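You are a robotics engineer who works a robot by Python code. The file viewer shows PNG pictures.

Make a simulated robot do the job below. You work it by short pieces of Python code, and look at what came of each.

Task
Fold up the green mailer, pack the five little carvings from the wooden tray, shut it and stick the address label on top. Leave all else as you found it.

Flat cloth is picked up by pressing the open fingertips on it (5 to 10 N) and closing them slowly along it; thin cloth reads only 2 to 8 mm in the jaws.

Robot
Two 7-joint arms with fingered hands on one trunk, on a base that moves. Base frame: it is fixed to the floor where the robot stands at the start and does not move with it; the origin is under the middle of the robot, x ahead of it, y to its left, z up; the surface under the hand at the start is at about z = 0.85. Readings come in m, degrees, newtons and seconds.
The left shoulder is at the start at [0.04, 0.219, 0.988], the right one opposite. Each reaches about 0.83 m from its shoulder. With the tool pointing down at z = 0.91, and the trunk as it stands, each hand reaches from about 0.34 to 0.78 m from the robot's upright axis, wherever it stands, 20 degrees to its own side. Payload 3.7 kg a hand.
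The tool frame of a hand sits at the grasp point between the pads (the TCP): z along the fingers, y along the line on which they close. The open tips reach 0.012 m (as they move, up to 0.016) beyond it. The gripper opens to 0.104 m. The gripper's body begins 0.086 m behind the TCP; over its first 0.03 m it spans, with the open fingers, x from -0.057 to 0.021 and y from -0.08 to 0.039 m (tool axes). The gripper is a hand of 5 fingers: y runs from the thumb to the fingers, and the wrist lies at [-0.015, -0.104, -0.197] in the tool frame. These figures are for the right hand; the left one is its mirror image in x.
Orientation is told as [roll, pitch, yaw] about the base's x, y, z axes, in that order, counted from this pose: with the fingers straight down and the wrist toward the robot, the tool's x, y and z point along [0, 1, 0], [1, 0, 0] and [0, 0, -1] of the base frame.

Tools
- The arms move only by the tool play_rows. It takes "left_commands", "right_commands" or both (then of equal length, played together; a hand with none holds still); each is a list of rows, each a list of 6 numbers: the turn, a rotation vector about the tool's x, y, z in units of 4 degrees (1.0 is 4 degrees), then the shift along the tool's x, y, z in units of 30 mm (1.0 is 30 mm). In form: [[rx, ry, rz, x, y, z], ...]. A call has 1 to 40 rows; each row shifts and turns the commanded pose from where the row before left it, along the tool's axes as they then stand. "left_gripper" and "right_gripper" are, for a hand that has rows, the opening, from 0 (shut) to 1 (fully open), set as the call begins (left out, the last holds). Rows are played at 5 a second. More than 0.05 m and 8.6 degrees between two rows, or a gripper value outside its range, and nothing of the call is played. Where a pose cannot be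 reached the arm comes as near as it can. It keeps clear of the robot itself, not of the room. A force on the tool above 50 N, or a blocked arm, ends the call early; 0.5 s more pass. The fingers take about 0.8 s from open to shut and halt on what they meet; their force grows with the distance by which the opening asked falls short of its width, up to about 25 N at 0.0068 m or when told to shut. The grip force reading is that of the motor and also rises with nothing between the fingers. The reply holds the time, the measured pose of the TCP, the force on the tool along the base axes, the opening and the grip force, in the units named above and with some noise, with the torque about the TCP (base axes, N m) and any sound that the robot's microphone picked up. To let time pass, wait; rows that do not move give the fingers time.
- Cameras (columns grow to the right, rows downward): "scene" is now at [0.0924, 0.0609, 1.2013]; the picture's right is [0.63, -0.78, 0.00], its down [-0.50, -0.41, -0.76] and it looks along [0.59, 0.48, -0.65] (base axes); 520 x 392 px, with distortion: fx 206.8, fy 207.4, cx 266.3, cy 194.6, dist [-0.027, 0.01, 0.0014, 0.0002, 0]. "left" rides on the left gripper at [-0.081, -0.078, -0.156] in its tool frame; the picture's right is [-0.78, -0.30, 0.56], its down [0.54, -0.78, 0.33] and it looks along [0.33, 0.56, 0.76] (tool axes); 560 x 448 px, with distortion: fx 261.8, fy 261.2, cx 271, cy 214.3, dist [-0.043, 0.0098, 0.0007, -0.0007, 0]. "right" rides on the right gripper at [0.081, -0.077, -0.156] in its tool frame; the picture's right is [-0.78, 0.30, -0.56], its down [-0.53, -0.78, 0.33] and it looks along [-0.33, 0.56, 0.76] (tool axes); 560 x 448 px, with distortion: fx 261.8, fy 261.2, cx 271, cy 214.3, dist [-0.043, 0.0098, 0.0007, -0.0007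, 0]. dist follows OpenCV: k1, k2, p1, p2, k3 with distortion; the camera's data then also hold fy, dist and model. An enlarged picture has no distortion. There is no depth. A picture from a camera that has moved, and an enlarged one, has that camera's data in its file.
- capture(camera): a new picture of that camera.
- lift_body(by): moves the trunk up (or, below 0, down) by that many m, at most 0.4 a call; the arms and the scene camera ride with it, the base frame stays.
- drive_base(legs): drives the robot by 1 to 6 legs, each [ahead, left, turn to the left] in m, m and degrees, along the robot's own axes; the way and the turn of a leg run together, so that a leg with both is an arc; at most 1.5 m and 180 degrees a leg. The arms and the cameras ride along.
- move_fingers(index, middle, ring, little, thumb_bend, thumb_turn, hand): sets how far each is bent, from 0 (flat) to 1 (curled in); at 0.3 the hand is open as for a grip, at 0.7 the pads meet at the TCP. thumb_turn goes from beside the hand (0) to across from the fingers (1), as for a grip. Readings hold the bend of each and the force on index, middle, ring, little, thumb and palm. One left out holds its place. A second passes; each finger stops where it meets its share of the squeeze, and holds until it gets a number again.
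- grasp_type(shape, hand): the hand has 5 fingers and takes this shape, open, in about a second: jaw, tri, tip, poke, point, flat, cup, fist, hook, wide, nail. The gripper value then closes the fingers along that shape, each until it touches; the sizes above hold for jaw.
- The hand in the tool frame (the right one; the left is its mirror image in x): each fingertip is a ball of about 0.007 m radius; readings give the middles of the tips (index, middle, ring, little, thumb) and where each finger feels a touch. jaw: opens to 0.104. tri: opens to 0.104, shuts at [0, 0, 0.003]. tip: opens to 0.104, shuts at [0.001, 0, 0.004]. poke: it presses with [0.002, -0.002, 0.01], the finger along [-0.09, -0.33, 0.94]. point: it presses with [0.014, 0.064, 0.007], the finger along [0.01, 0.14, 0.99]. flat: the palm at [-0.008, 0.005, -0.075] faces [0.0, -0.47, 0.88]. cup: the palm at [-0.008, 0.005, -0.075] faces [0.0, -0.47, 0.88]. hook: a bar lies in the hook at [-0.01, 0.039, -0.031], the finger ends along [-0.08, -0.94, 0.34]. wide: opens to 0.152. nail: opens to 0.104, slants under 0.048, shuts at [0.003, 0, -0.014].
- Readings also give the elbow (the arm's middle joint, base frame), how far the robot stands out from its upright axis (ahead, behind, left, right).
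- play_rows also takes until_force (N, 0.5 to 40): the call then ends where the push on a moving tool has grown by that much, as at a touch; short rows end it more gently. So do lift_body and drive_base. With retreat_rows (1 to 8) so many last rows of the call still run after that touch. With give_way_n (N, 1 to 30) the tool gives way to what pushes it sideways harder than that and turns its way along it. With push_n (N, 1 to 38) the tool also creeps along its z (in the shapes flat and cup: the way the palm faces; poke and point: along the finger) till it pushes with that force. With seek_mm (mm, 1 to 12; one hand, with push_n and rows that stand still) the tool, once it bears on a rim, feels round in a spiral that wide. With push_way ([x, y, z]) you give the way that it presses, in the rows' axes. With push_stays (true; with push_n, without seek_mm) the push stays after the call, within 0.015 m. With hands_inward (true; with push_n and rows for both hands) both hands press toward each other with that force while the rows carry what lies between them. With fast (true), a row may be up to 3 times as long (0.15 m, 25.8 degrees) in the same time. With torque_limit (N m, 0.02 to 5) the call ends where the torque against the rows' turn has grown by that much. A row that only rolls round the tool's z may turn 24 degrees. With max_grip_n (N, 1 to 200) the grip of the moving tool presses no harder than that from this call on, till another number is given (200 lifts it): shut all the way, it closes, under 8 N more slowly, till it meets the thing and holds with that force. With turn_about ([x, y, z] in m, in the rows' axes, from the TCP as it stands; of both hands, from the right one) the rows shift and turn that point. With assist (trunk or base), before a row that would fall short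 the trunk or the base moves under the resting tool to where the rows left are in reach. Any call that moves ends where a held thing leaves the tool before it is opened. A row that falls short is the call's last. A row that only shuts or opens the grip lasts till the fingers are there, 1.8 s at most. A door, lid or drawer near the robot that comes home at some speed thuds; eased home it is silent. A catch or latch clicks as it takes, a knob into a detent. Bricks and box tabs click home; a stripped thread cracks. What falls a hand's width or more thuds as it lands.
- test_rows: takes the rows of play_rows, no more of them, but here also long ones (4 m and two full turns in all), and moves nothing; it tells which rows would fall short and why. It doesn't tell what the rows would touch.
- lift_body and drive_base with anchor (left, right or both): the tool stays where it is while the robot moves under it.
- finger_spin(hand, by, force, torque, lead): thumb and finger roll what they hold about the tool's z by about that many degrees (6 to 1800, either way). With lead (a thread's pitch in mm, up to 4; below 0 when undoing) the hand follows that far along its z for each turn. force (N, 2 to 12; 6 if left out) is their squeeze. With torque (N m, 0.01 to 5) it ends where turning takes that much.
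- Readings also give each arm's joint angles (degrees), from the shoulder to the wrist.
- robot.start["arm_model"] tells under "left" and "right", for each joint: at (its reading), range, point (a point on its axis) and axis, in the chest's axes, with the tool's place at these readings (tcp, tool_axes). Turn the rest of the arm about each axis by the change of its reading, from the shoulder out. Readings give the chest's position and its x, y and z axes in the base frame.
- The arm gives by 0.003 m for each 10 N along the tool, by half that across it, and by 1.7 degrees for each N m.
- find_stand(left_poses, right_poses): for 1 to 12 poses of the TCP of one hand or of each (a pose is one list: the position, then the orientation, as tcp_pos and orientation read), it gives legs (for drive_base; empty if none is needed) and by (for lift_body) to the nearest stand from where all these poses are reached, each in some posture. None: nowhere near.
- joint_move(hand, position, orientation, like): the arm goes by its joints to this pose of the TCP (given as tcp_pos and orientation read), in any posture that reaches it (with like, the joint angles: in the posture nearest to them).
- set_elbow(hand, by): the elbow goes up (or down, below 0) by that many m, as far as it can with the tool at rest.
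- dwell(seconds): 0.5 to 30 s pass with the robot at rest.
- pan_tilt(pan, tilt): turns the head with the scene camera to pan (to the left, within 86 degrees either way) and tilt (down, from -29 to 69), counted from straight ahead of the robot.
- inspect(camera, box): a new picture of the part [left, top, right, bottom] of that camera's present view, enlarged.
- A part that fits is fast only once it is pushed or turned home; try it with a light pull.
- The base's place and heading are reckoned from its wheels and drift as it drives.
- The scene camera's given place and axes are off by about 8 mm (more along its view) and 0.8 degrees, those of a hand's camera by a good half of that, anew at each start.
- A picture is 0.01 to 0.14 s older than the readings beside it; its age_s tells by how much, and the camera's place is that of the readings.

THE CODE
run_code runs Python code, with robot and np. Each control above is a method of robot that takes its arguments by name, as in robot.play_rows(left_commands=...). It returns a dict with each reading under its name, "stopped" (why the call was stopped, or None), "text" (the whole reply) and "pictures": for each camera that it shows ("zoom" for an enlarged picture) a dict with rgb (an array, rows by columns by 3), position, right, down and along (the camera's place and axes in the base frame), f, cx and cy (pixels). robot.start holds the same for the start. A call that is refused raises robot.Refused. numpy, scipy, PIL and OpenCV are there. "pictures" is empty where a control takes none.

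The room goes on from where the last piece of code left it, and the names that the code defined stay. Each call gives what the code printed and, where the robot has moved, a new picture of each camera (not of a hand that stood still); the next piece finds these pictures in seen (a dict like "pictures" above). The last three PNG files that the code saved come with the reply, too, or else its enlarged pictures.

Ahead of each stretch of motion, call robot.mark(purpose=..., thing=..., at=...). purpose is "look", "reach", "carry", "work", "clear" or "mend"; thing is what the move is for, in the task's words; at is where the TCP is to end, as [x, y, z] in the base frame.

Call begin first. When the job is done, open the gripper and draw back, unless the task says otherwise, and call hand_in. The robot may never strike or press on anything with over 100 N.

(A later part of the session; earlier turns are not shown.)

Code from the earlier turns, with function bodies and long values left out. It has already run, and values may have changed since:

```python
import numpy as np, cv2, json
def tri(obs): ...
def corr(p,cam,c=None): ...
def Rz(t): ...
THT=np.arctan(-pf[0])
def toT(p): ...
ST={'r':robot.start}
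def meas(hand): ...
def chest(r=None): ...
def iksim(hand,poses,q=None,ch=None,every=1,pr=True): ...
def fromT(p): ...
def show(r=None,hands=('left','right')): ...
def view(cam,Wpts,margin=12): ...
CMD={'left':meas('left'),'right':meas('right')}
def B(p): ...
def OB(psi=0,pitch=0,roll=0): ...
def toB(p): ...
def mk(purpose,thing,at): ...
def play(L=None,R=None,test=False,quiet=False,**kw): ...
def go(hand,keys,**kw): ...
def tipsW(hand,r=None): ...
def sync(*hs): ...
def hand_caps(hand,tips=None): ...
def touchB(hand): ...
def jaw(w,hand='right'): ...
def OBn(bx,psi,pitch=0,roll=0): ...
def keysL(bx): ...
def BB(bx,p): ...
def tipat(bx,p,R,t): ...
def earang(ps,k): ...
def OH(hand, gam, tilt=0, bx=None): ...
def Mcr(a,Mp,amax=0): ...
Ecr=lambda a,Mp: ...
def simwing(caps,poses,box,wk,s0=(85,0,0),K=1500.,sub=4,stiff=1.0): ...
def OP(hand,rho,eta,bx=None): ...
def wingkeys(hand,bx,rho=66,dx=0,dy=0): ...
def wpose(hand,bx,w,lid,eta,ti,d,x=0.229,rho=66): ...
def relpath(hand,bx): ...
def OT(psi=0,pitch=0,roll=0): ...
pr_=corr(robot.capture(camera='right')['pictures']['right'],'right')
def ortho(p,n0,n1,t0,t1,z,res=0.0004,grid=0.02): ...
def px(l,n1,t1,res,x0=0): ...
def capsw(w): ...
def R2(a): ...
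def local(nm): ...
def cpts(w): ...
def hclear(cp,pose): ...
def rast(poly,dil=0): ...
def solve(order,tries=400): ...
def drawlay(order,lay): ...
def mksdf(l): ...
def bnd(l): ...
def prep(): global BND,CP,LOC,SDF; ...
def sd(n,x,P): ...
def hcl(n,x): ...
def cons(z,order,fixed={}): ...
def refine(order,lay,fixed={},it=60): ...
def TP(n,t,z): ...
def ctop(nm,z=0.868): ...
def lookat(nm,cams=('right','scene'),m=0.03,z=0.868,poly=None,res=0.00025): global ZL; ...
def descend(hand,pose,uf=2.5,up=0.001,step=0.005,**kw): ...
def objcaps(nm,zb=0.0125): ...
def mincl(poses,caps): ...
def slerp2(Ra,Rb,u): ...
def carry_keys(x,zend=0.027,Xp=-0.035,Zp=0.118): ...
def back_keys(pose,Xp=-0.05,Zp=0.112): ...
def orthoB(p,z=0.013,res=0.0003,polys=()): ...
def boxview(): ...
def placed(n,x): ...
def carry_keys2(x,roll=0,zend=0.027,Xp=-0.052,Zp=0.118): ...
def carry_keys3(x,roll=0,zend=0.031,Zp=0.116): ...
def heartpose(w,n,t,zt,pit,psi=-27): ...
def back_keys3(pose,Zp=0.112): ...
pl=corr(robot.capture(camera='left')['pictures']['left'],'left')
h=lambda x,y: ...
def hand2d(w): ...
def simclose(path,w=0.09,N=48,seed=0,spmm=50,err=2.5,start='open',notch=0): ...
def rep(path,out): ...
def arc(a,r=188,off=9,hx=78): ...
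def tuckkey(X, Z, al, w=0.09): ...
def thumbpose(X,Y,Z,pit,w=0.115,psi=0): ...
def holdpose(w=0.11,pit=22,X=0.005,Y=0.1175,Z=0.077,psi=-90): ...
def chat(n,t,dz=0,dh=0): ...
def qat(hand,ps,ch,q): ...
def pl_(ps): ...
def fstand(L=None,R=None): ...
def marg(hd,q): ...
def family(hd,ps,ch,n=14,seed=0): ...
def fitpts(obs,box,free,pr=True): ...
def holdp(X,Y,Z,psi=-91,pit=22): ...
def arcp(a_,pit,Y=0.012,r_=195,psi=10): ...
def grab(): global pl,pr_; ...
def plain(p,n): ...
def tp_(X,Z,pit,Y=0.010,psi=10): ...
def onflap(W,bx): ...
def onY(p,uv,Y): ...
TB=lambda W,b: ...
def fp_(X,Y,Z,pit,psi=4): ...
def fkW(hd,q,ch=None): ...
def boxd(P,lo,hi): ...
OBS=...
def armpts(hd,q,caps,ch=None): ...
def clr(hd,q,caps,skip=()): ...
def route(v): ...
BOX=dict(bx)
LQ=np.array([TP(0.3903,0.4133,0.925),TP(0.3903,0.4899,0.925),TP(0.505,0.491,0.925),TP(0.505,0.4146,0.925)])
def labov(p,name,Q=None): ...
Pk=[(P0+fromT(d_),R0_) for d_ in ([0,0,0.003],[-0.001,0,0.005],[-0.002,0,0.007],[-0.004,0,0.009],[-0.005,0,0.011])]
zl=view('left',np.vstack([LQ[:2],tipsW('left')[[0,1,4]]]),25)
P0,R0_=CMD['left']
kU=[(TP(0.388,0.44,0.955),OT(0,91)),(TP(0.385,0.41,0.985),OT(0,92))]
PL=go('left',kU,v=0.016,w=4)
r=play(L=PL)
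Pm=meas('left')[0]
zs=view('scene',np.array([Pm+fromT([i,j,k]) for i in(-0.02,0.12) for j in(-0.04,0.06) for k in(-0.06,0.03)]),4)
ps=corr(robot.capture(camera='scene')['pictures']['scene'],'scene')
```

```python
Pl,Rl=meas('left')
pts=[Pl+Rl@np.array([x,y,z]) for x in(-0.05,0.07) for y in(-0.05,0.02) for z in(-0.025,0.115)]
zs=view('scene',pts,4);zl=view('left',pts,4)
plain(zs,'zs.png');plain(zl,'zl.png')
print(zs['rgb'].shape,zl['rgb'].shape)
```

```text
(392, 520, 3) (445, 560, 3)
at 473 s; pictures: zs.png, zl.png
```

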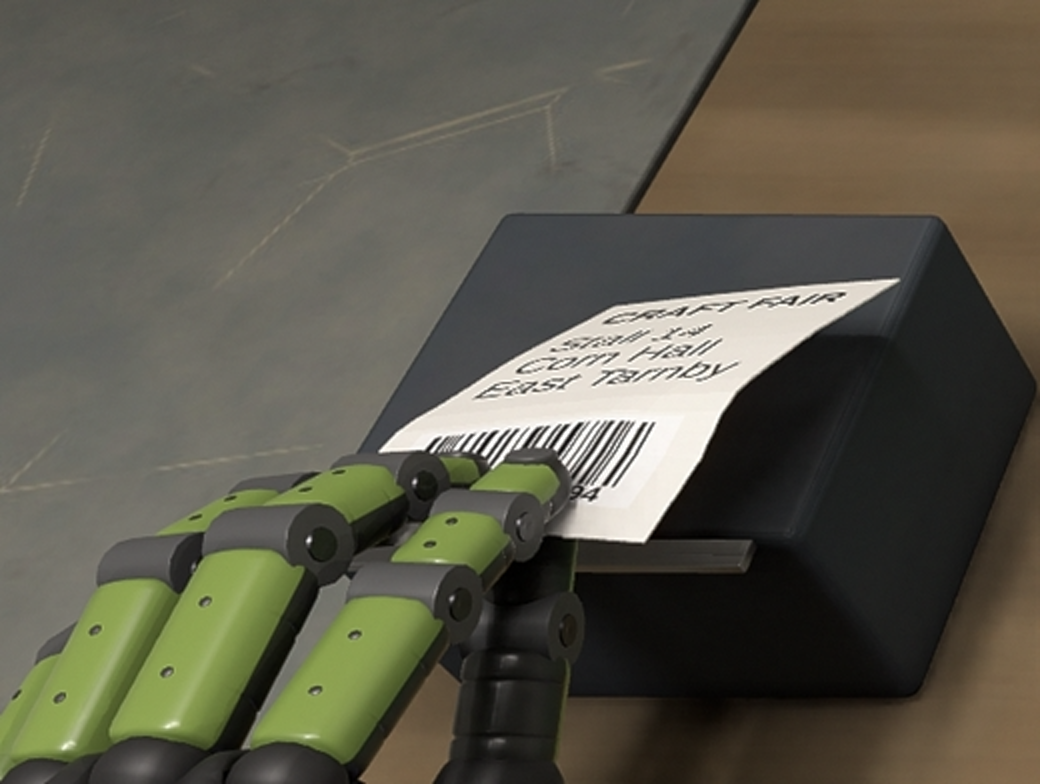

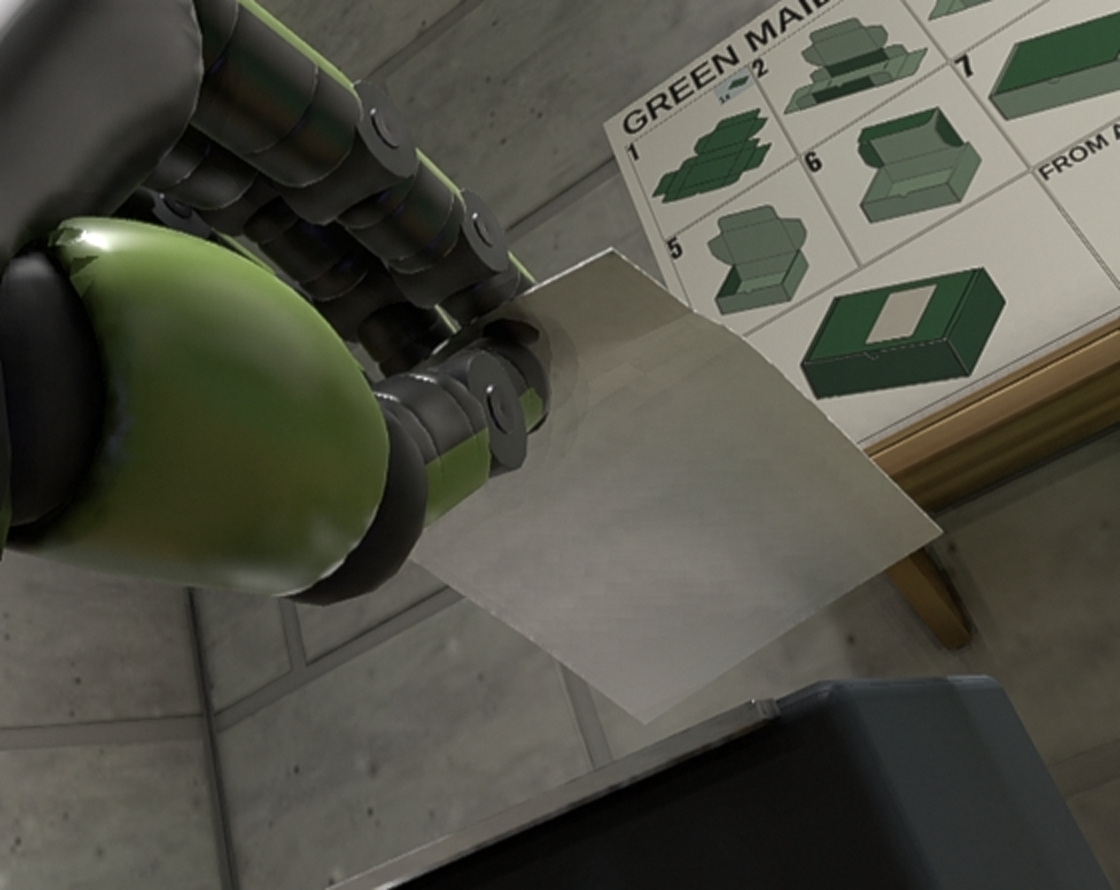

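```python
cs={'FR':((901,279),(942,530)),'FL':((613,305),(646,722)),'NR':((646,542),(612,249)),'MR':((727,412),(741,336))}
LT={}
for k,(a,b) in cs.items():
    X,res=tri([(zs,h(*a)),(zl,h(*b))]);LT[k]=Rl.T@(X-Pl);print(k,np.round(toT(X),4),res,'tool',np.round(LT[k],4))
print(np.linalg.norm(LT['FR']-LT['FL']),np.linalg.norm(LT['FR']-LT['NR']))
print(toT(Pl)); print(np.round(Rz(THT).T@Rl,2))
```

```text
FR [0.4862 0.3783 0.9473] [0.0004 0.0004] tool [-0.0332 -0.0385  0.0985]
FL [0.4855 0.4545 0.9381] [0.0007 0.0007] tool [ 0.043  -0.0478  0.098 ]
NR [0.3804 0.3813 0.9821] [0.0003 0.0003] tool [-0.0295 -0.0003 -0.006 ]
MR [0.4197 0.3809 0.9768] [0.0014 0.0014] tool [-0.0302 -0.0069  0.033 ]
0.07678463750974321 0.1113832574907456
[0.3862 0.4108 0.9826]
[[-0.01 -0.03  1.  ]
 [ 1.   -0.    0.01]
 [ 0.    1.    0.03]]
at 473 s; pictures: none, as the robot has not moved
```

```python
print(OBS)
for pit in (90,85,80):
    hov=(B([-0.042,-0.034,0.135]),OB(1,pit));fin=(B([-0.047,-0.034,0.094]),OB(1,pit))
    Lp=go('left',[(B([-0.10,0.24,0.152]),OB(2,91)),(B([-0.055,0.05,0.150]),OB(1,pit)),hov,fin],v=0.03)
    print('pitch',pit);q=iksim('left',Lp,every=4);play(L=Lp,test=True)
```

```text
{'disp': ([0.385, 0.39, 0.84], [0.535, 0.52, 0.927]), 'table': ([0.367, -0.7, 0.8], [0.95, 0.55, 0.849]), 'counter': ([-0.6, 0.545, 0.8], [0.95, 1.2, 0.85]), 'boats': ([-0.6, 0.585, 0.8], [0.36, 1.2, 0.895]), 'box': ([0.41, -0.05, 0.84], [0.58, 0.205, 0.923])}
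pitch 90
0 [-31.  13.  15. 119.  11.  38.  10.] err 0.000 elbow [-0.18  0.34  0.89]
4 [-27.   5.  -1. 125.   9.  30.  -7.] err 0.000 elbow [-0.16  0.3   0.88]
8 [-21.  -3. -18. 119.  13.  29. -28.] err 0.000 elbow [-0.11  0.26  0.86]
12 [-12. -10. -33. 105.  23.  37. -50.] err 0.000 elbow [-0.06  0.23  0.86]
15 [ -6.  -5. -41.  93.  33.  51. -55.] err 0.000 elbow [-0.04  0.25  0.85]
TEST 16 rows: every row is in reach
left fingertips at the last pose, as now bent (base frame): [[0.425, 0.135, 0.948], [0.421, 0.152, 0.947], [0.414, 0.167, 0.949], [0.399, 0.179, 0.948], [0.422, 0.14, 0.937]]
pitch 85
0 [-31.  13.  15. 119.  11.  39.  10.] err 0.000 elbow [-0.18  0.34  0.89]
4 [-27.   5.  -1. 125.   9.  30.  -7.] err 0.000 elbow [-0.16  0.3   0.88]
8 [-22.  -5. -17. 123.  12.  23. -28.] err 0.000 elbow [-0.12  0.24  0.87]
12 [-16. -14. -31. 109.  22.  29. -51.] err 0.000 elbow [-0.07  0.2   0.87]
15 [-10.  -8. -39.  97.  34.  44. -58.] err 0.000 elbow [-0.05  0.24  0.86]
TEST 16 rows: every row is in reach
left fingertips at the last pose, as now bent (base frame): [[0.425, 0.135, 0.948], [0.421, 0.152, 0.947], [0.414, 0.167, 0.949], [0.399, 0.179, 0.949], [0.421, 0.14, 0.937]]
pitch 80
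0 [-31.  13.  15. 119.  11.  39.  10.] err 0.000 elbow [-0.18  0.34  0.89]
4 [-27.   5.  -1. 126.   9.  29.  -7.] err 0.000 elbow [-0.16  0.3   0.88]
8 [-24.  -8. -17. 126.  11.  16. -28.] err 0.000 elbow [-0.12  0.23  0.87]
12 [-20. -19. -29. 113.  18.  22. -50.] err 0.000 elbow [-0.08  0.17  0.88]
15 [-14. -12. -36. 102.  32.  35. -59.] err 0.000 elbow [-0.07  0.21  0.87]
TEST 16 rows: every row is in reach
left fingertips at the last pose, as now bent (base frame): [[0.425, 0.135, 0.948], [0.422, 0.152, 0.947], [0.415, 0.167, 0.949], [0.4, 0.179, 0.95], [0.42, 0.139, 0.937]]
at 473 s; pictures: scene
```

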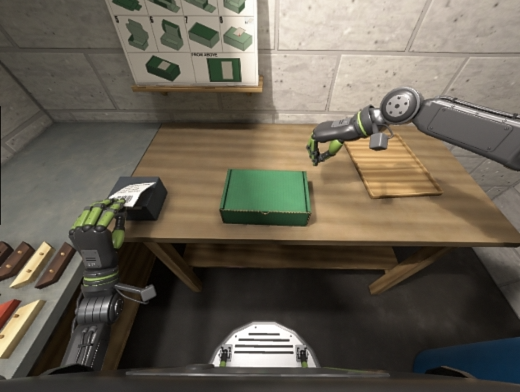

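```python
hov=(B([-0.042,-0.034,0.132]),OB(1,89))
Lp=go('left',[(B([-0.105,0.25,0.152]),OB(2,91)),(B([-0.055,0.04,0.150]),OB(1,89)),hov],v=0.03)
mk('carry','address label',B([-0.047,-0.034,0.094]))
r=play(L=Lp)
print(ST['r']['right_fingertips'],ST['r']['left_fingertips'])
robot.dwell(seconds=0.5) if False else None
Pl,Rl=meas('left');print(toB(Pl))
pts=[B([x,y,z]) for x in(-0.09,0.09) for y in(-0.12,0.12) for z in(0.06,0.15)]
zs=view('scene',pts,4);grab()
plain(zs,'zs.png');plain(pl,'l.png');plain(pr_,'r.png')
```

```text
left off target 0.0025 m 0.3 deg
t 476.8 stopped: None
  left tcp [0.4245, 0.1428, 0.9814] ori [9.9, -88.8, 1.6] F [-0.8, 1.3, -0.4] w 0.0 fing [2.4, 0.8, 0.1, 0.0, 3.7, 0.0] q [-8.0, -8.0, -38.9, 100.7, 33.2, 41.4, -58.9]
  >> left joints allow a turn about the tool's z of: [190.0, 0.0]
[[0.006, -0.0003, 0.0027], [-0.0097, 0.0024, 0.0036], [-0.0276, 0.0038, -0.0002], [-0.0428, 0.0337, -0.0119], [-0.0021, 0.0032, 0.0006]] [[-0.0053, 0.0046, 0.0038], [0.0109, 0.0028, 0.0048], [0.0267, 0.0039, 0.0008], [0.0417, 0.0033, -0.0119], [0.0, -0.008, 0.0023]]
[-0.0411 -0.0326  0.1302]
at 477 s; pictures: scene, left, zs.png, l.png, r.png
```

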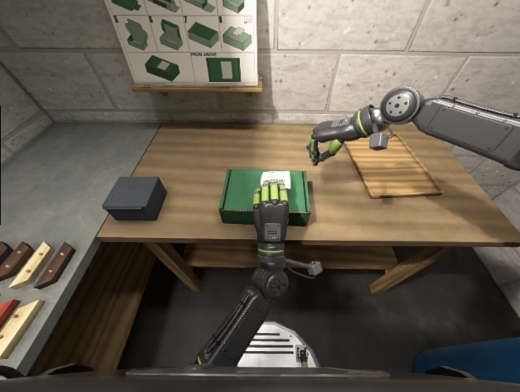

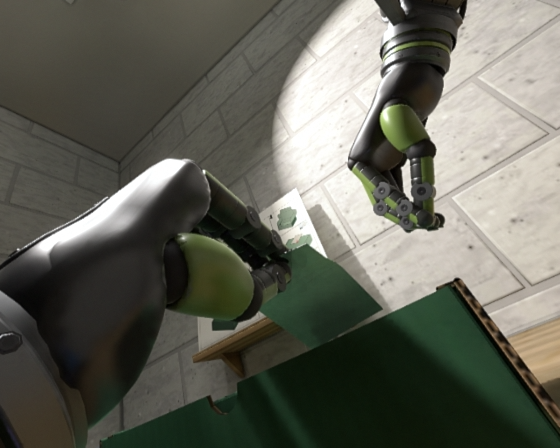

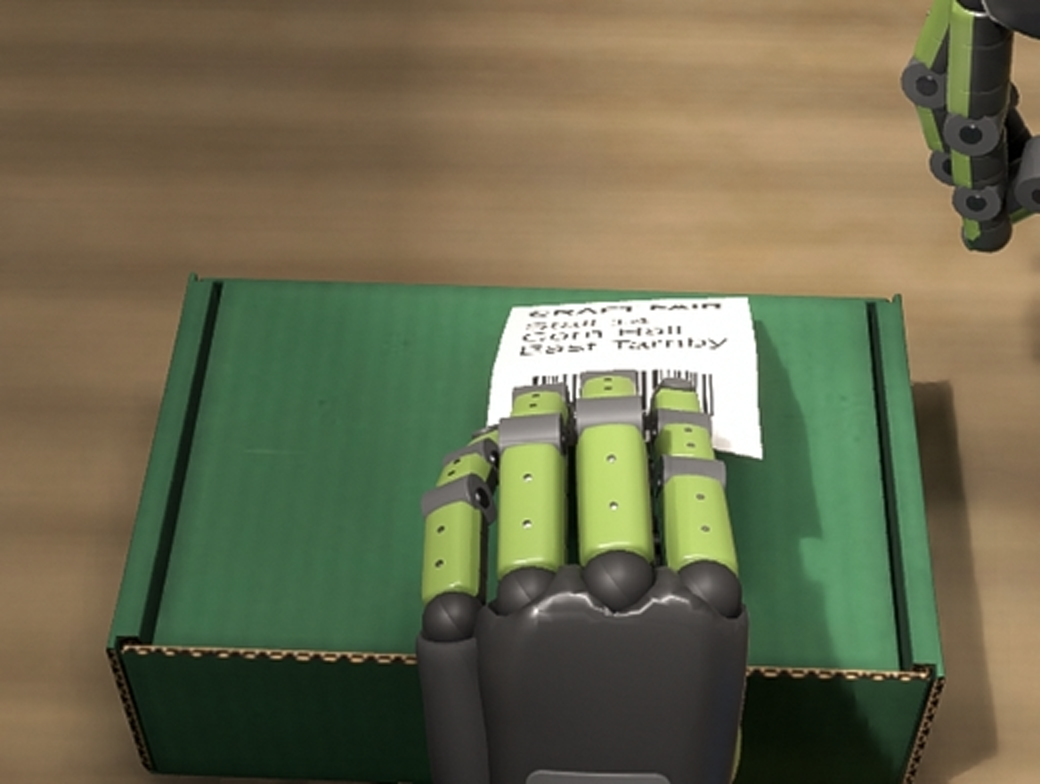

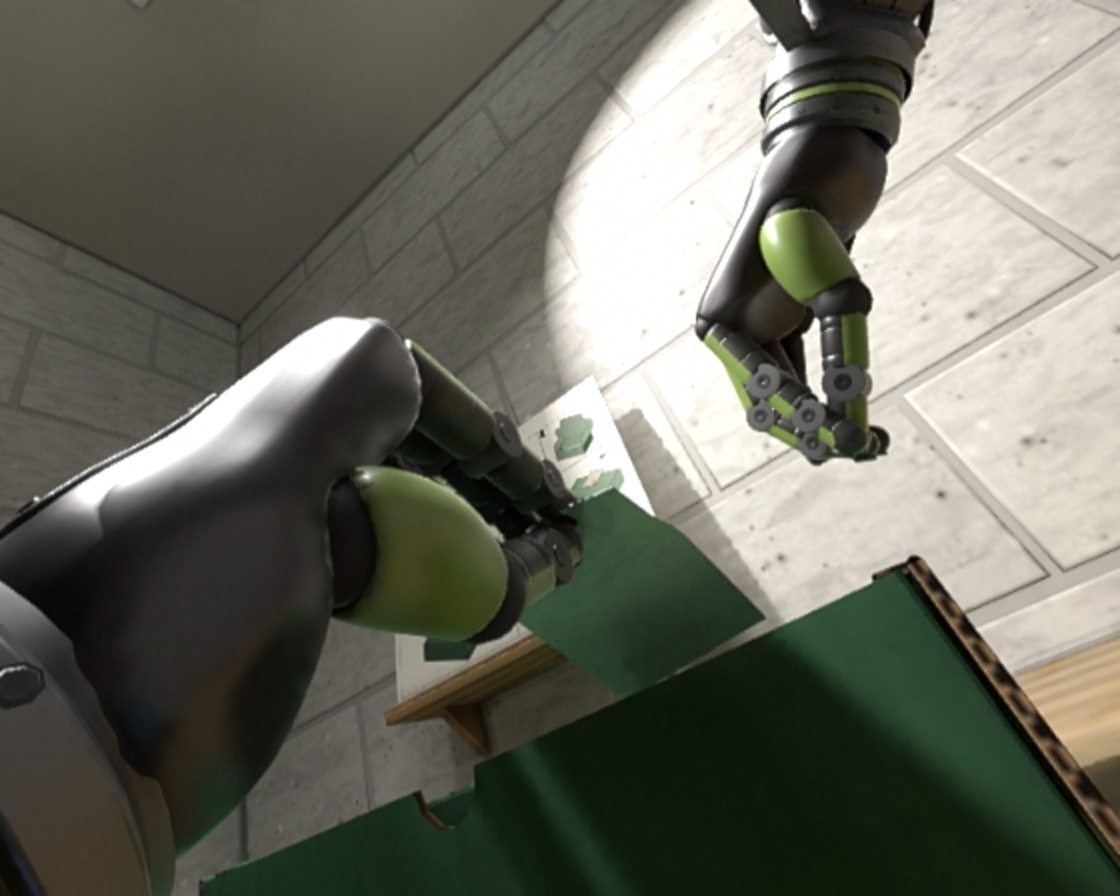

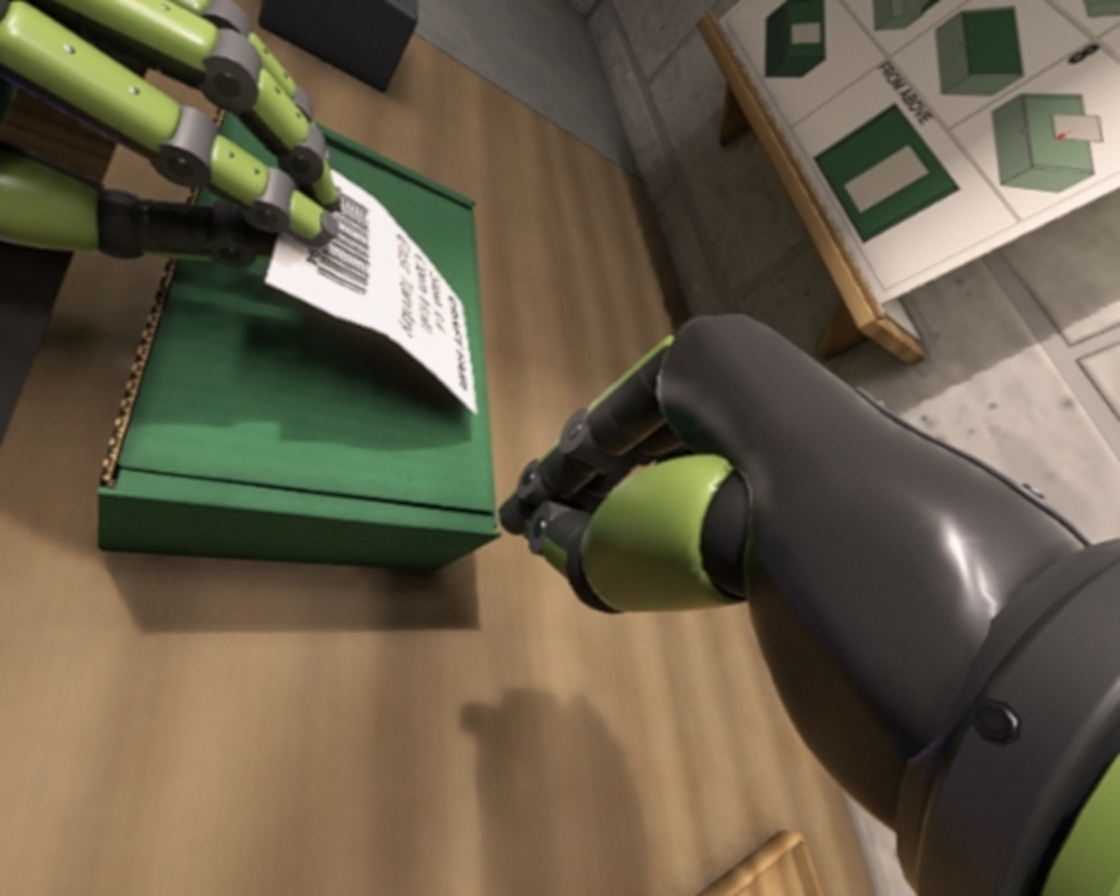

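```python
pts=[B([x,y,z]) for x in(-0.07,0.08) for y in(-0.08,0.03) for z in(0.065,0.135)]
zr=view('right',pts,4)
LQ2=np.array([B([x,y,0.069]) for x,y in((-.057,-.065),(.057,-.065),(.057,.013),(-.057,.013))])
labov(zr,'zr.png',LQ2);labov(zs,'zs.png',LQ2)
cs={'FR':((748,298),(476,411),(766,618)),'NR':((762,458),(265,283),(615,488))}
for k,(a,b,c) in cs.items():
    X,res=tri([(zs,h(*a)),(pr_,h(*b)),(pl,h(*c))]);print(k,np.round(toB(X),4),res)
print([np.round(toB(Pl+Rl@LT[k]),4) for k in LT])
print(robot.start['arm_model']['left'][-1] if isinstance(robot.start['arm_model']['left'],list) else robot.start['arm_model']['left'])
```

```text
FR [ 0.0568 -0.065   0.0849] [0.0007 0.0003 0.0005]
NR [-0.0465 -0.0633  0.1253] [0.0006 0.0006 0.0003]
[array([ 0.0571, -0.0642,  0.0896]), array([0.0552, 0.012 , 0.0805]), array([-0.0467, -0.0622,  0.1299]), array([-0.0077, -0.0622,  0.1225])]
{'at': [9.85, 110.07, 26.57, 100.15, 107.16, -84.98, 18.47], 'range': [[-66.0, 170.0], [-23.0, 147.0], [-147.0, 147.0], [2.0, 144.0], [-164.0, 164.0], [-115.0, 115.0], [-172.0, 172.0]], 'point': [[0.0396, 0.1487, 0.0009], [0.0396, 0.2172, 0.001], [0.034, 0.3065, 0.0334], [0.0371, 0.5118, 0.1202], [0.1144, 0.5, 0.1755], [0.2751, 0.4368, 0.2747], [0.3082, 0.4369, 0.2308]], 'axis': [[0.0, -1.0, -0.002], [0.9852, -0.0003, 0.1714], [0.0588, -0.9386, -0.3399], [0.5846, 0.3084, -0.7504], [-0.8069, 0.3176, -0.4981], [-0.2535, -0.9478, -0.1937], [-0.6021, -0.0021, 0.7984]], 'slides': [False, False, False, False, False, False, False], 'tcp': [0.3796, 0.4223, 0.0775], 'tool_axes': [[0.0005, 1.0, 0.003], [1.0, -0.0005, 0.0004], [0.0004, 0.003, -1.0]]}
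at 477 s; pictures: zr.png, zs.png
```

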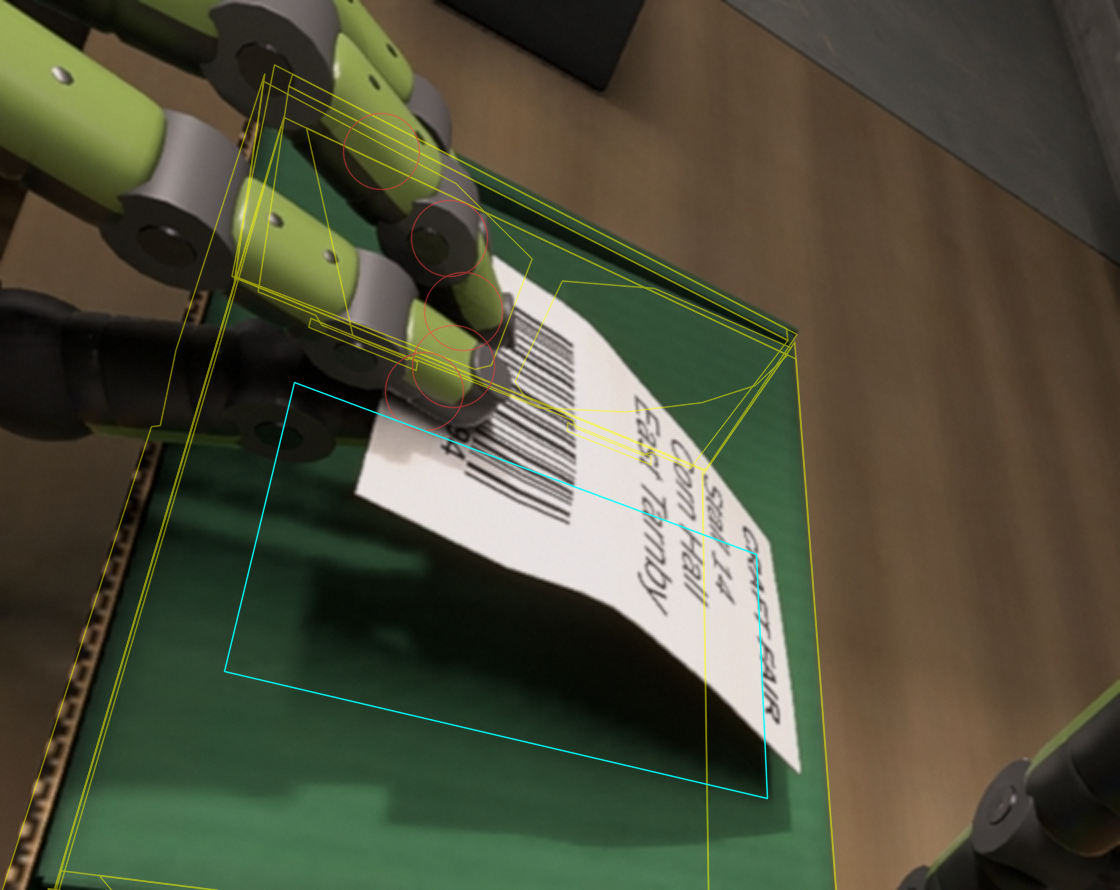

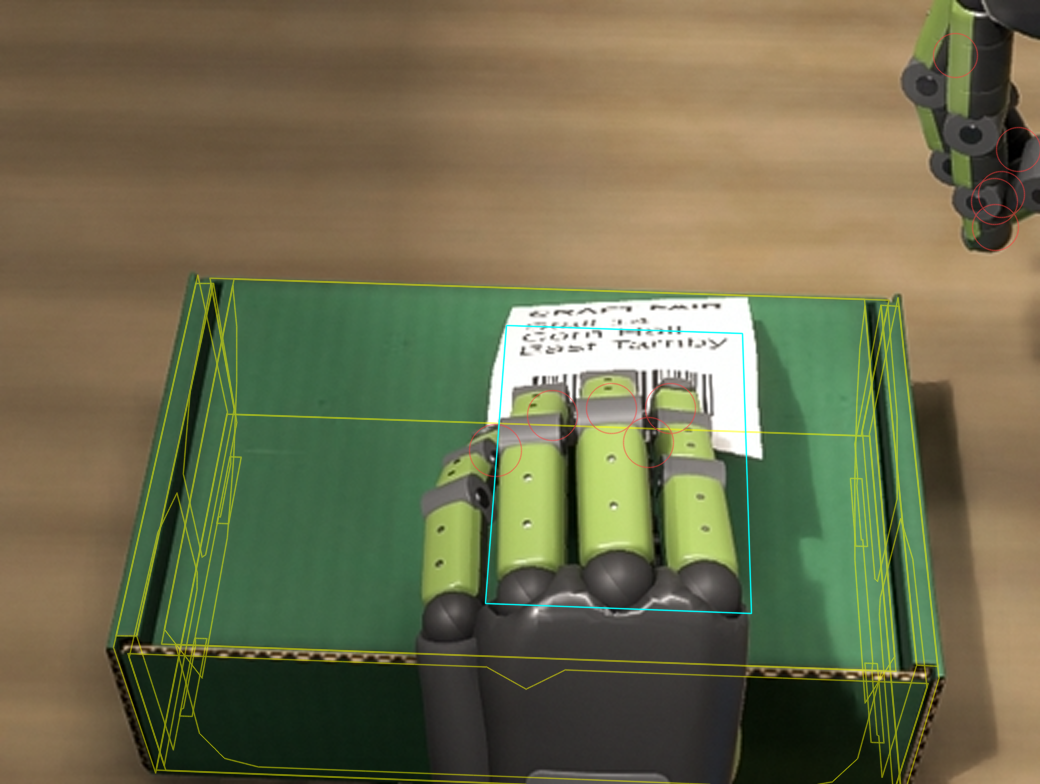

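```python
Lk=[(B([-0.042,-0.034,0.118]),OB(1.5,88)),(B([-0.0465,-0.0345,0.098]),OB(1.5,78))]
Lp=go('left',Lk,n=9)
RP=OB(72,8,-2)
Rp=go('right',[(B([0.044,-0.075,0.128]),RP),(B([0.038,-0.028,0.104]),RP)],n=9)
play(L=Lp,R=Rp,test=True)
iksim('right',Rp,every=4)
mincl(Lp,hand_caps('left'))
for nm,xy in (('far',(0.045,-0.026)),('nearR',(-0.05,-0.06)),('nearL',(-0.05,0.008)),('farL',(0.05,0.008))):
    print(nm,qat('right',(B([*xy,0.078]),RP),chest(),ST['r']['right_joint angles']))
```

```text
TEST 9 rows: every row is in reach
left fingertips at the last pose, as now bent (base frame): [[0.426, 0.135, 0.952], [0.423, 0.152, 0.95], [0.415, 0.167, 0.952], [0.401, 0.179, 0.954], [0.421, 0.139, 0.94]]
right fingertips at the last pose, as now bent (base frame): [[0.496, 0.163, 0.952], [0.512, 0.164, 0.953], [0.529, 0.162, 0.957], [0.548, 0.188, 0.973], [0.504, 0.165, 0.956]]
0 [ 90.  49. -90.  93. 109. -49. -28.] err 0.000 elbow [ 0.34 -0.3   1.17]
4 [ 78.  41. -74.  93.  96. -56. -23.] err 0.000 elbow [ 0.36 -0.26  1.12]
8 [ 72.  34. -69.  93.  85. -57. -18.] err 0.000 elbow [ 0.37 -0.23  1.08]
0:26 1:21 2:15 3:11(F/thumb2) 4:9(F/thumb2) 5:8(F/thumb2) 6:7(F/thumb2) 7:8(F/thumb2) 8:8(F/thumb2)
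far (array([ 86.7904,  34.5935, -95.4265,  90.2726, 100.1045, -39.184 , -21.1367]), np.float64(2.1701132153837665e-05), array([ 0.314 , -0.3083,  1.1474]))
nearR (array([  91.1391,   48.0464, -102.1971,  115.3278,   85.5827,  -34.5574,   -2.6922]), np.float64(1.545838325361846e-05), array([ 0.2686, -0.3673,  1.1647]))
nearL (array([  93.1229,   35.6082, -104.4158,  111.7115,   76.5903,  -33.3134,   12.4542]), np.float64(1.5368784949344343e-05), array([ 0.3112, -0.3136,  1.1742]))
farL (array([ 87.3206,  28.9429, -96.2001,  86.7524,  98.7096, -38.3867, -18.0212]), np.float64(2.2997312482822177e-05), array([ 0.329 , -0.2807,  1.1491]))
at 477 s; pictures: scene
```

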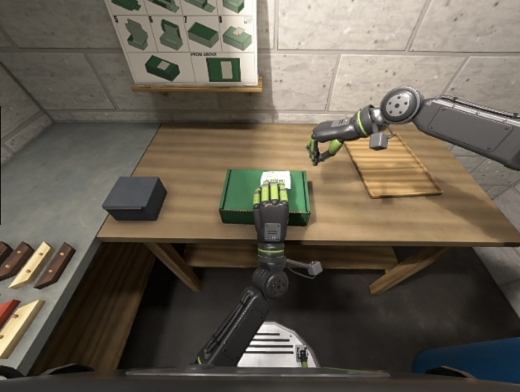

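```python
Lk=[(B([-0.042,-0.034,0.118]),OB(1.5,88)),(B([-0.0465,-0.0345,0.0995]),OB(1.5,78))]
Lp=go('left',Lk,n=8)
Rp=go('right',[(B([0.044,-0.075,0.130]),RP),(B([0.038,-0.028,0.106]),RP)],n=8)
mk('carry','address label',Lk[-1][0])
r=play(L=Lp,R=Rp)
print(toB(meas('left')[0]),toB(meas('right')[0]))
pts=[B([x,y,z]) for x in(-0.09,0.09) for y in(-0.12,0.12) for z in(0.06,0.12)]
zs=view('scene',pts,4);grab()
pts=[B([x,y,z]) for x in(-0.085,0.08) for y in(-0.08,0.03) for z in(0.065,0.11)]
zr=view('right',pts,4)
labov(zs,'zs.png',LQ2);plain(pl,'l.png');labov(zr,'zr.png',LQ2)
```

```text
left off target 0.0017 m 0.2 deg
  right off target 0.0014 m 0.4 deg
t 479.6 stopped: None
  left tcp [0.4208, 0.1409, 0.9503] ori [0.1, -78.0, 12.2] F [0.1, -0.3, 0.5] w 0.0 fing [2.6, 1.0, 0.1, 0.1, 3.8, 0.1] q [-8.5, -5.3, -43.7, 103.9, 54.4, 40.9, -77.6]
  right tcp [0.5018, 0.1611, 0.9561] ori [-1.8, -7.7, 82.4] F [-0.3, 0.4, -0.8] w 0.0 fing [0.1, 0.1, 0.1, 0.0, 0.0, 0.0] q [94.6, 35.6, -101.5, 92.7, 106.1, -37.4, -20.7]
  >> left joints allow a turn about the tool's z of: [40.0, -10.0]
  >> right joints allow a turn about the tool's z of: [10.0, -140.0]
[-0.0451 -0.0338  0.0991] [ 0.0383 -0.0289  0.1049]
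at 480 s; pictures: scene, right, left, zs.png, l.png, zr.png
```

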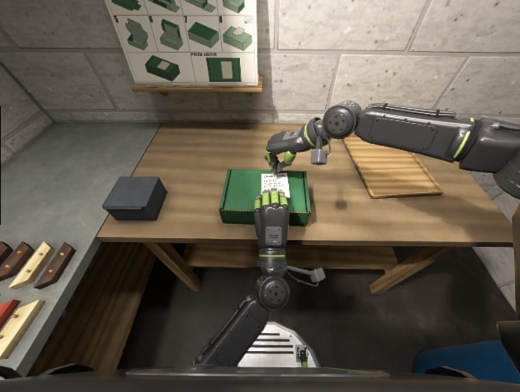

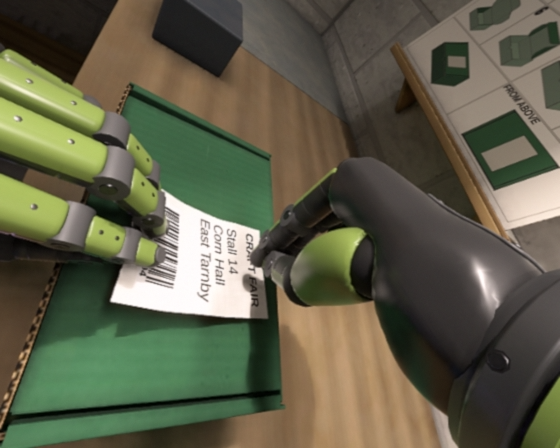

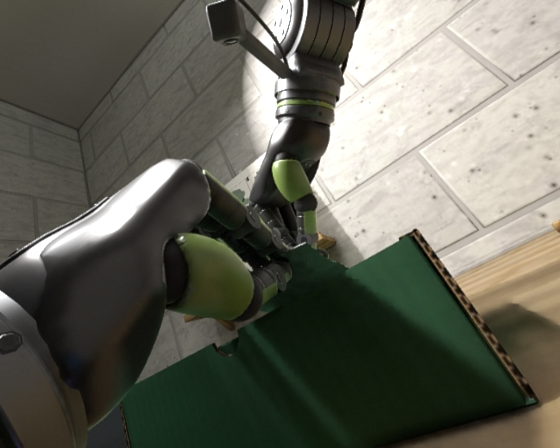

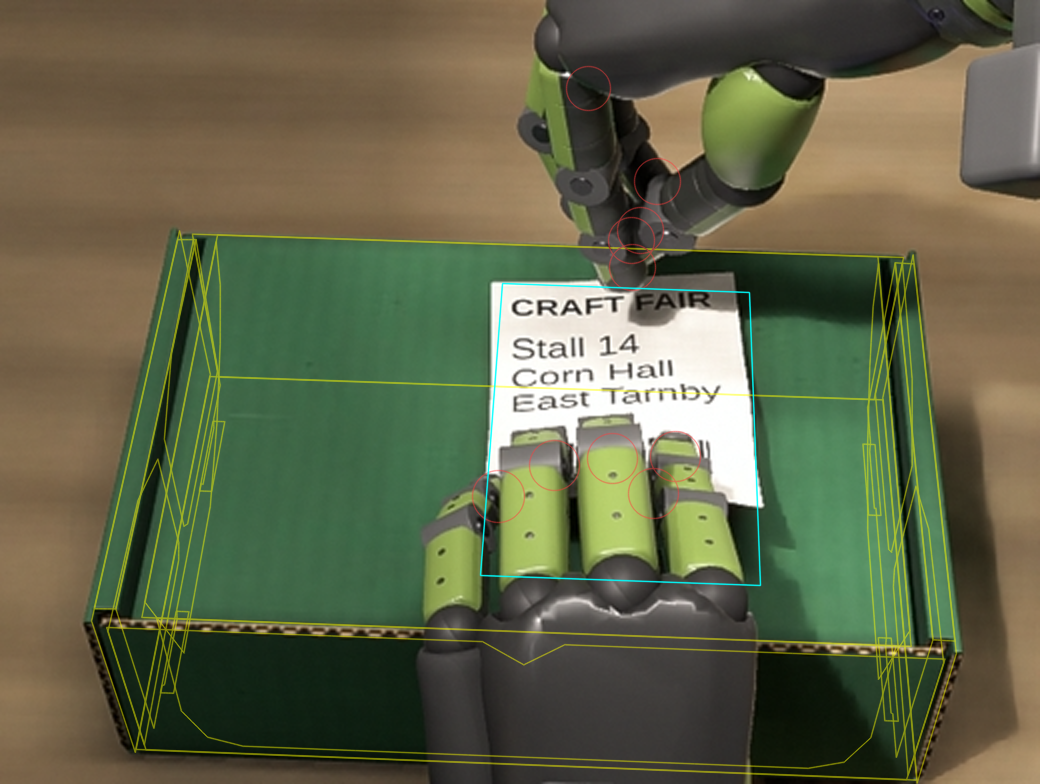

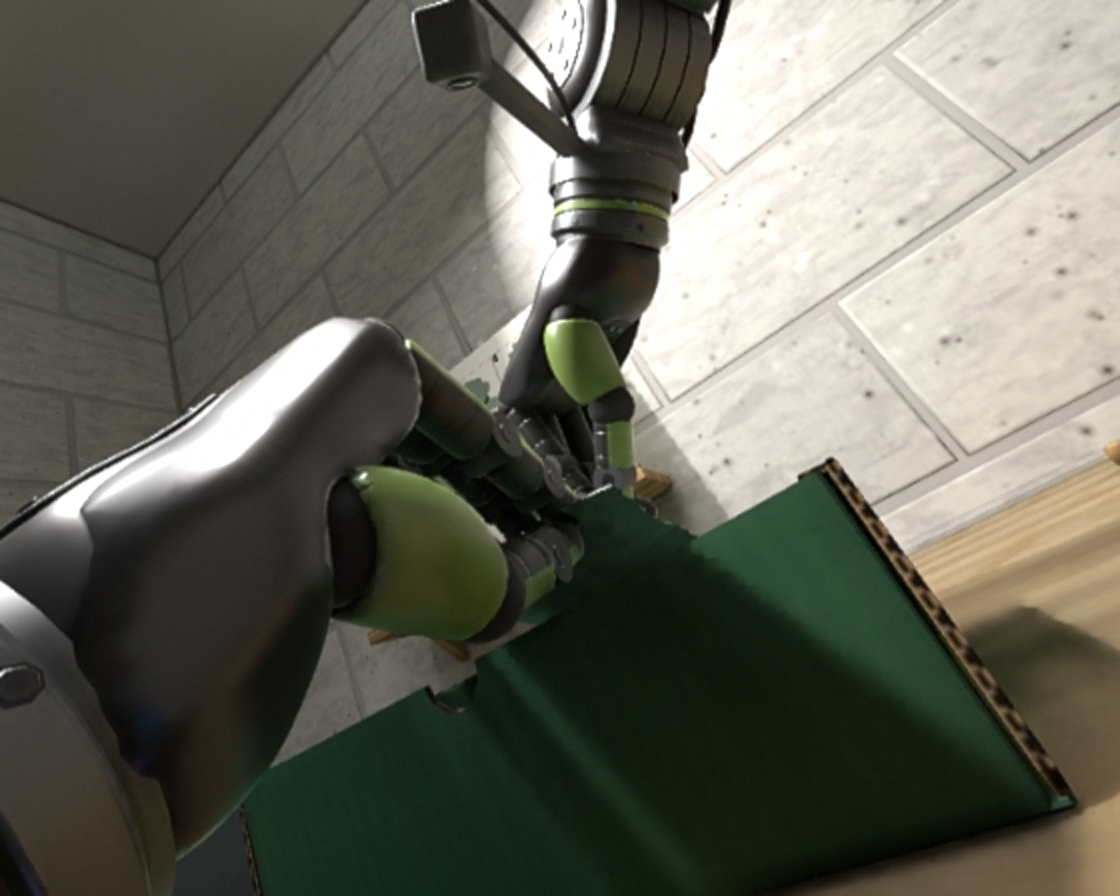

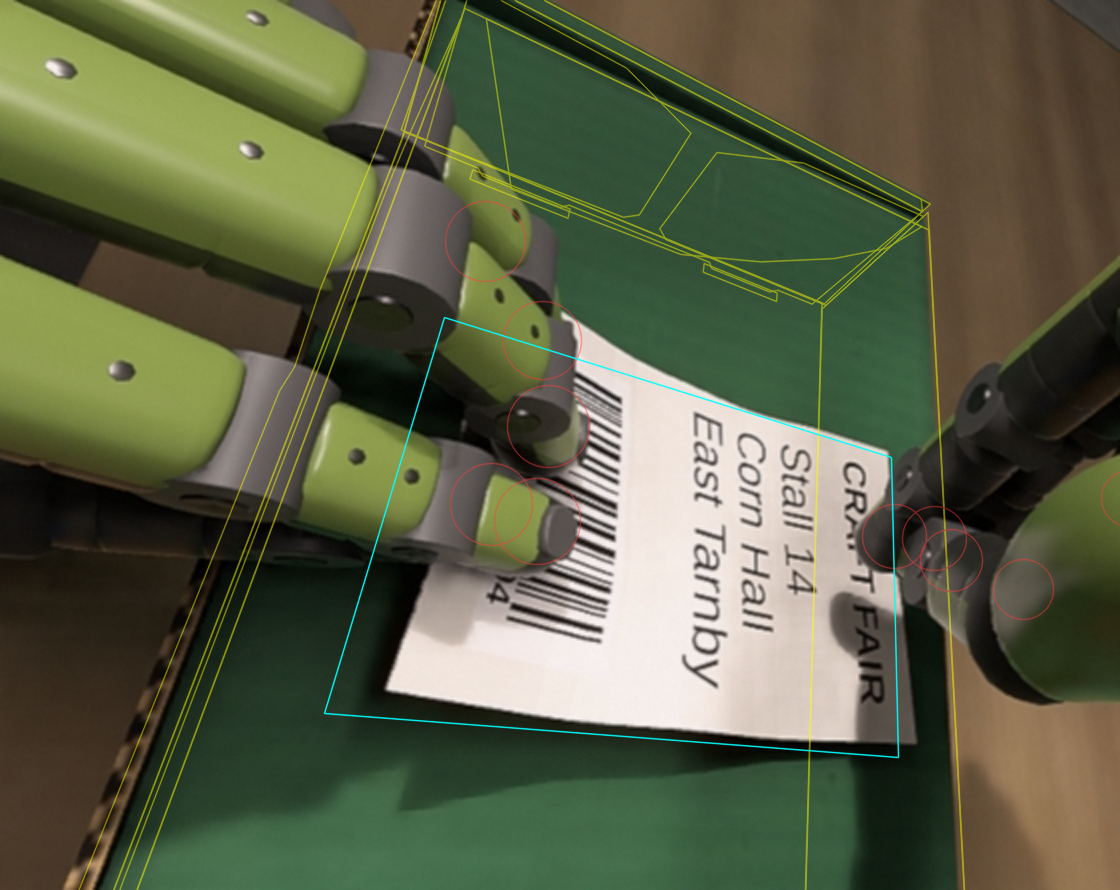

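```python
cs={'FR':((733,273),(916,744)),'FL':((491,282),(889,452)),'NR':((763,507),(385,690))}
for k,(a,b) in cs.items():
    X,res=tri([(zs,h(*a)),(zr,h(*b))]);print(k,np.round(toB(X),4),res)
print(np.round(toB(tipsW('right')),4))
```

```text
FR [ 0.0652 -0.0607  0.0672] [0.0012 0.0012]
FL [0.0593 0.0166 0.0661] [0.0008 0.0008]
NR [-0.0523 -0.0649  0.097 ] [0.0016 0.0016]
[[ 0.0327 -0.0269  0.102 ]
 [ 0.0485 -0.0293  0.102 ]
 [ 0.0656 -0.0341  0.1065]
 [ 0.0884 -0.0121  0.1225]
 [ 0.0413 -0.0264  0.1048]]
at 480 s; pictures: none, as the robot has not moved
```

```python
L1=(B([-0.0485,-0.0345,0.0995]),OB(-1.5,78))
Lp=go('left',[L1],n=2,ease=False)
Rg=(B([0.036,-0.026,0.070]),RP)
Rp=go('right',[Rg],n=8,ease=False)
mk('work','address label',B([0.036,-0.026,0.077]))
r=play(L=Lp,R=Rp,until_force=4)
print(toB(meas('left')[0]),toB(meas('right')[0]));print(np.round(toB(tipsW('right')),4))
pts=[B([x,y,z]) for x in(-0.09,0.09) for y in(-0.12,0.12) for z in(0.06,0.12)]
zs=view('scene',pts,4)
pts=[B([x,y,z]) for x in(-0.085,0.08) for y in(-0.08,0.03) for z in(0.065,0.11)]
zr=view('right',pts,4)
labov(zs,'zs.png',LQ2);plain(zr,'zr.png')
```

```text
left off target 0.0017 m 0.3 deg
  right off target 0.0117 m 0.4 deg
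t 481.6 stopped: stopped in row 8 (right hand): the force on the tool changed by as much as was asked; the commanded pose now lies on the row's line, as far along as the tool got
  left tcp [0.4178, 0.14, 0.9491] ori [0.9, -77.8, 8.4] F [0.1, 0.7, 0.1] w 0.0 fing [2.0, 1.8, 0.0, 0.0, 3.7, 0.0] q [-6.8, -1.0, -45.8, 105.5, 59.3, 40.8, -78.4]
  right tcp [0.5012, 0.1632, 0.9327] ori [-1.8, -7.7, 82.4] F [0.4, -1.4, 1.2] w 0.0 fing [0.0, 0.1, 0.0, 0.1, 0.0, 0.1] q [92.3, 35.0, -102.9, 92.3, 104.5, -34.7, -21.0]
  >> left joints allow a turn about the tool's z of: [40.0, -20.0]
  >> right joints allow a turn about the tool's z of: [0.0, -140.0]
  >> stopped in row 8 (right hand): the force on the tool changed by as much as was asked; the commanded pose now lies on the row's line, as far along as the tool got
[-0.0482 -0.0341  0.0979] [ 0.0381 -0.0267  0.0815]
[[ 0.0325 -0.0248  0.0786]
 [ 0.0495 -0.0266  0.0798]
 [ 0.0654 -0.0319  0.0831]
 [ 0.0882 -0.0099  0.0991]
 [ 0.0411 -0.0243  0.0814]]
at 482 s; pictures: scene, right, left, zs.png, zr.png
```

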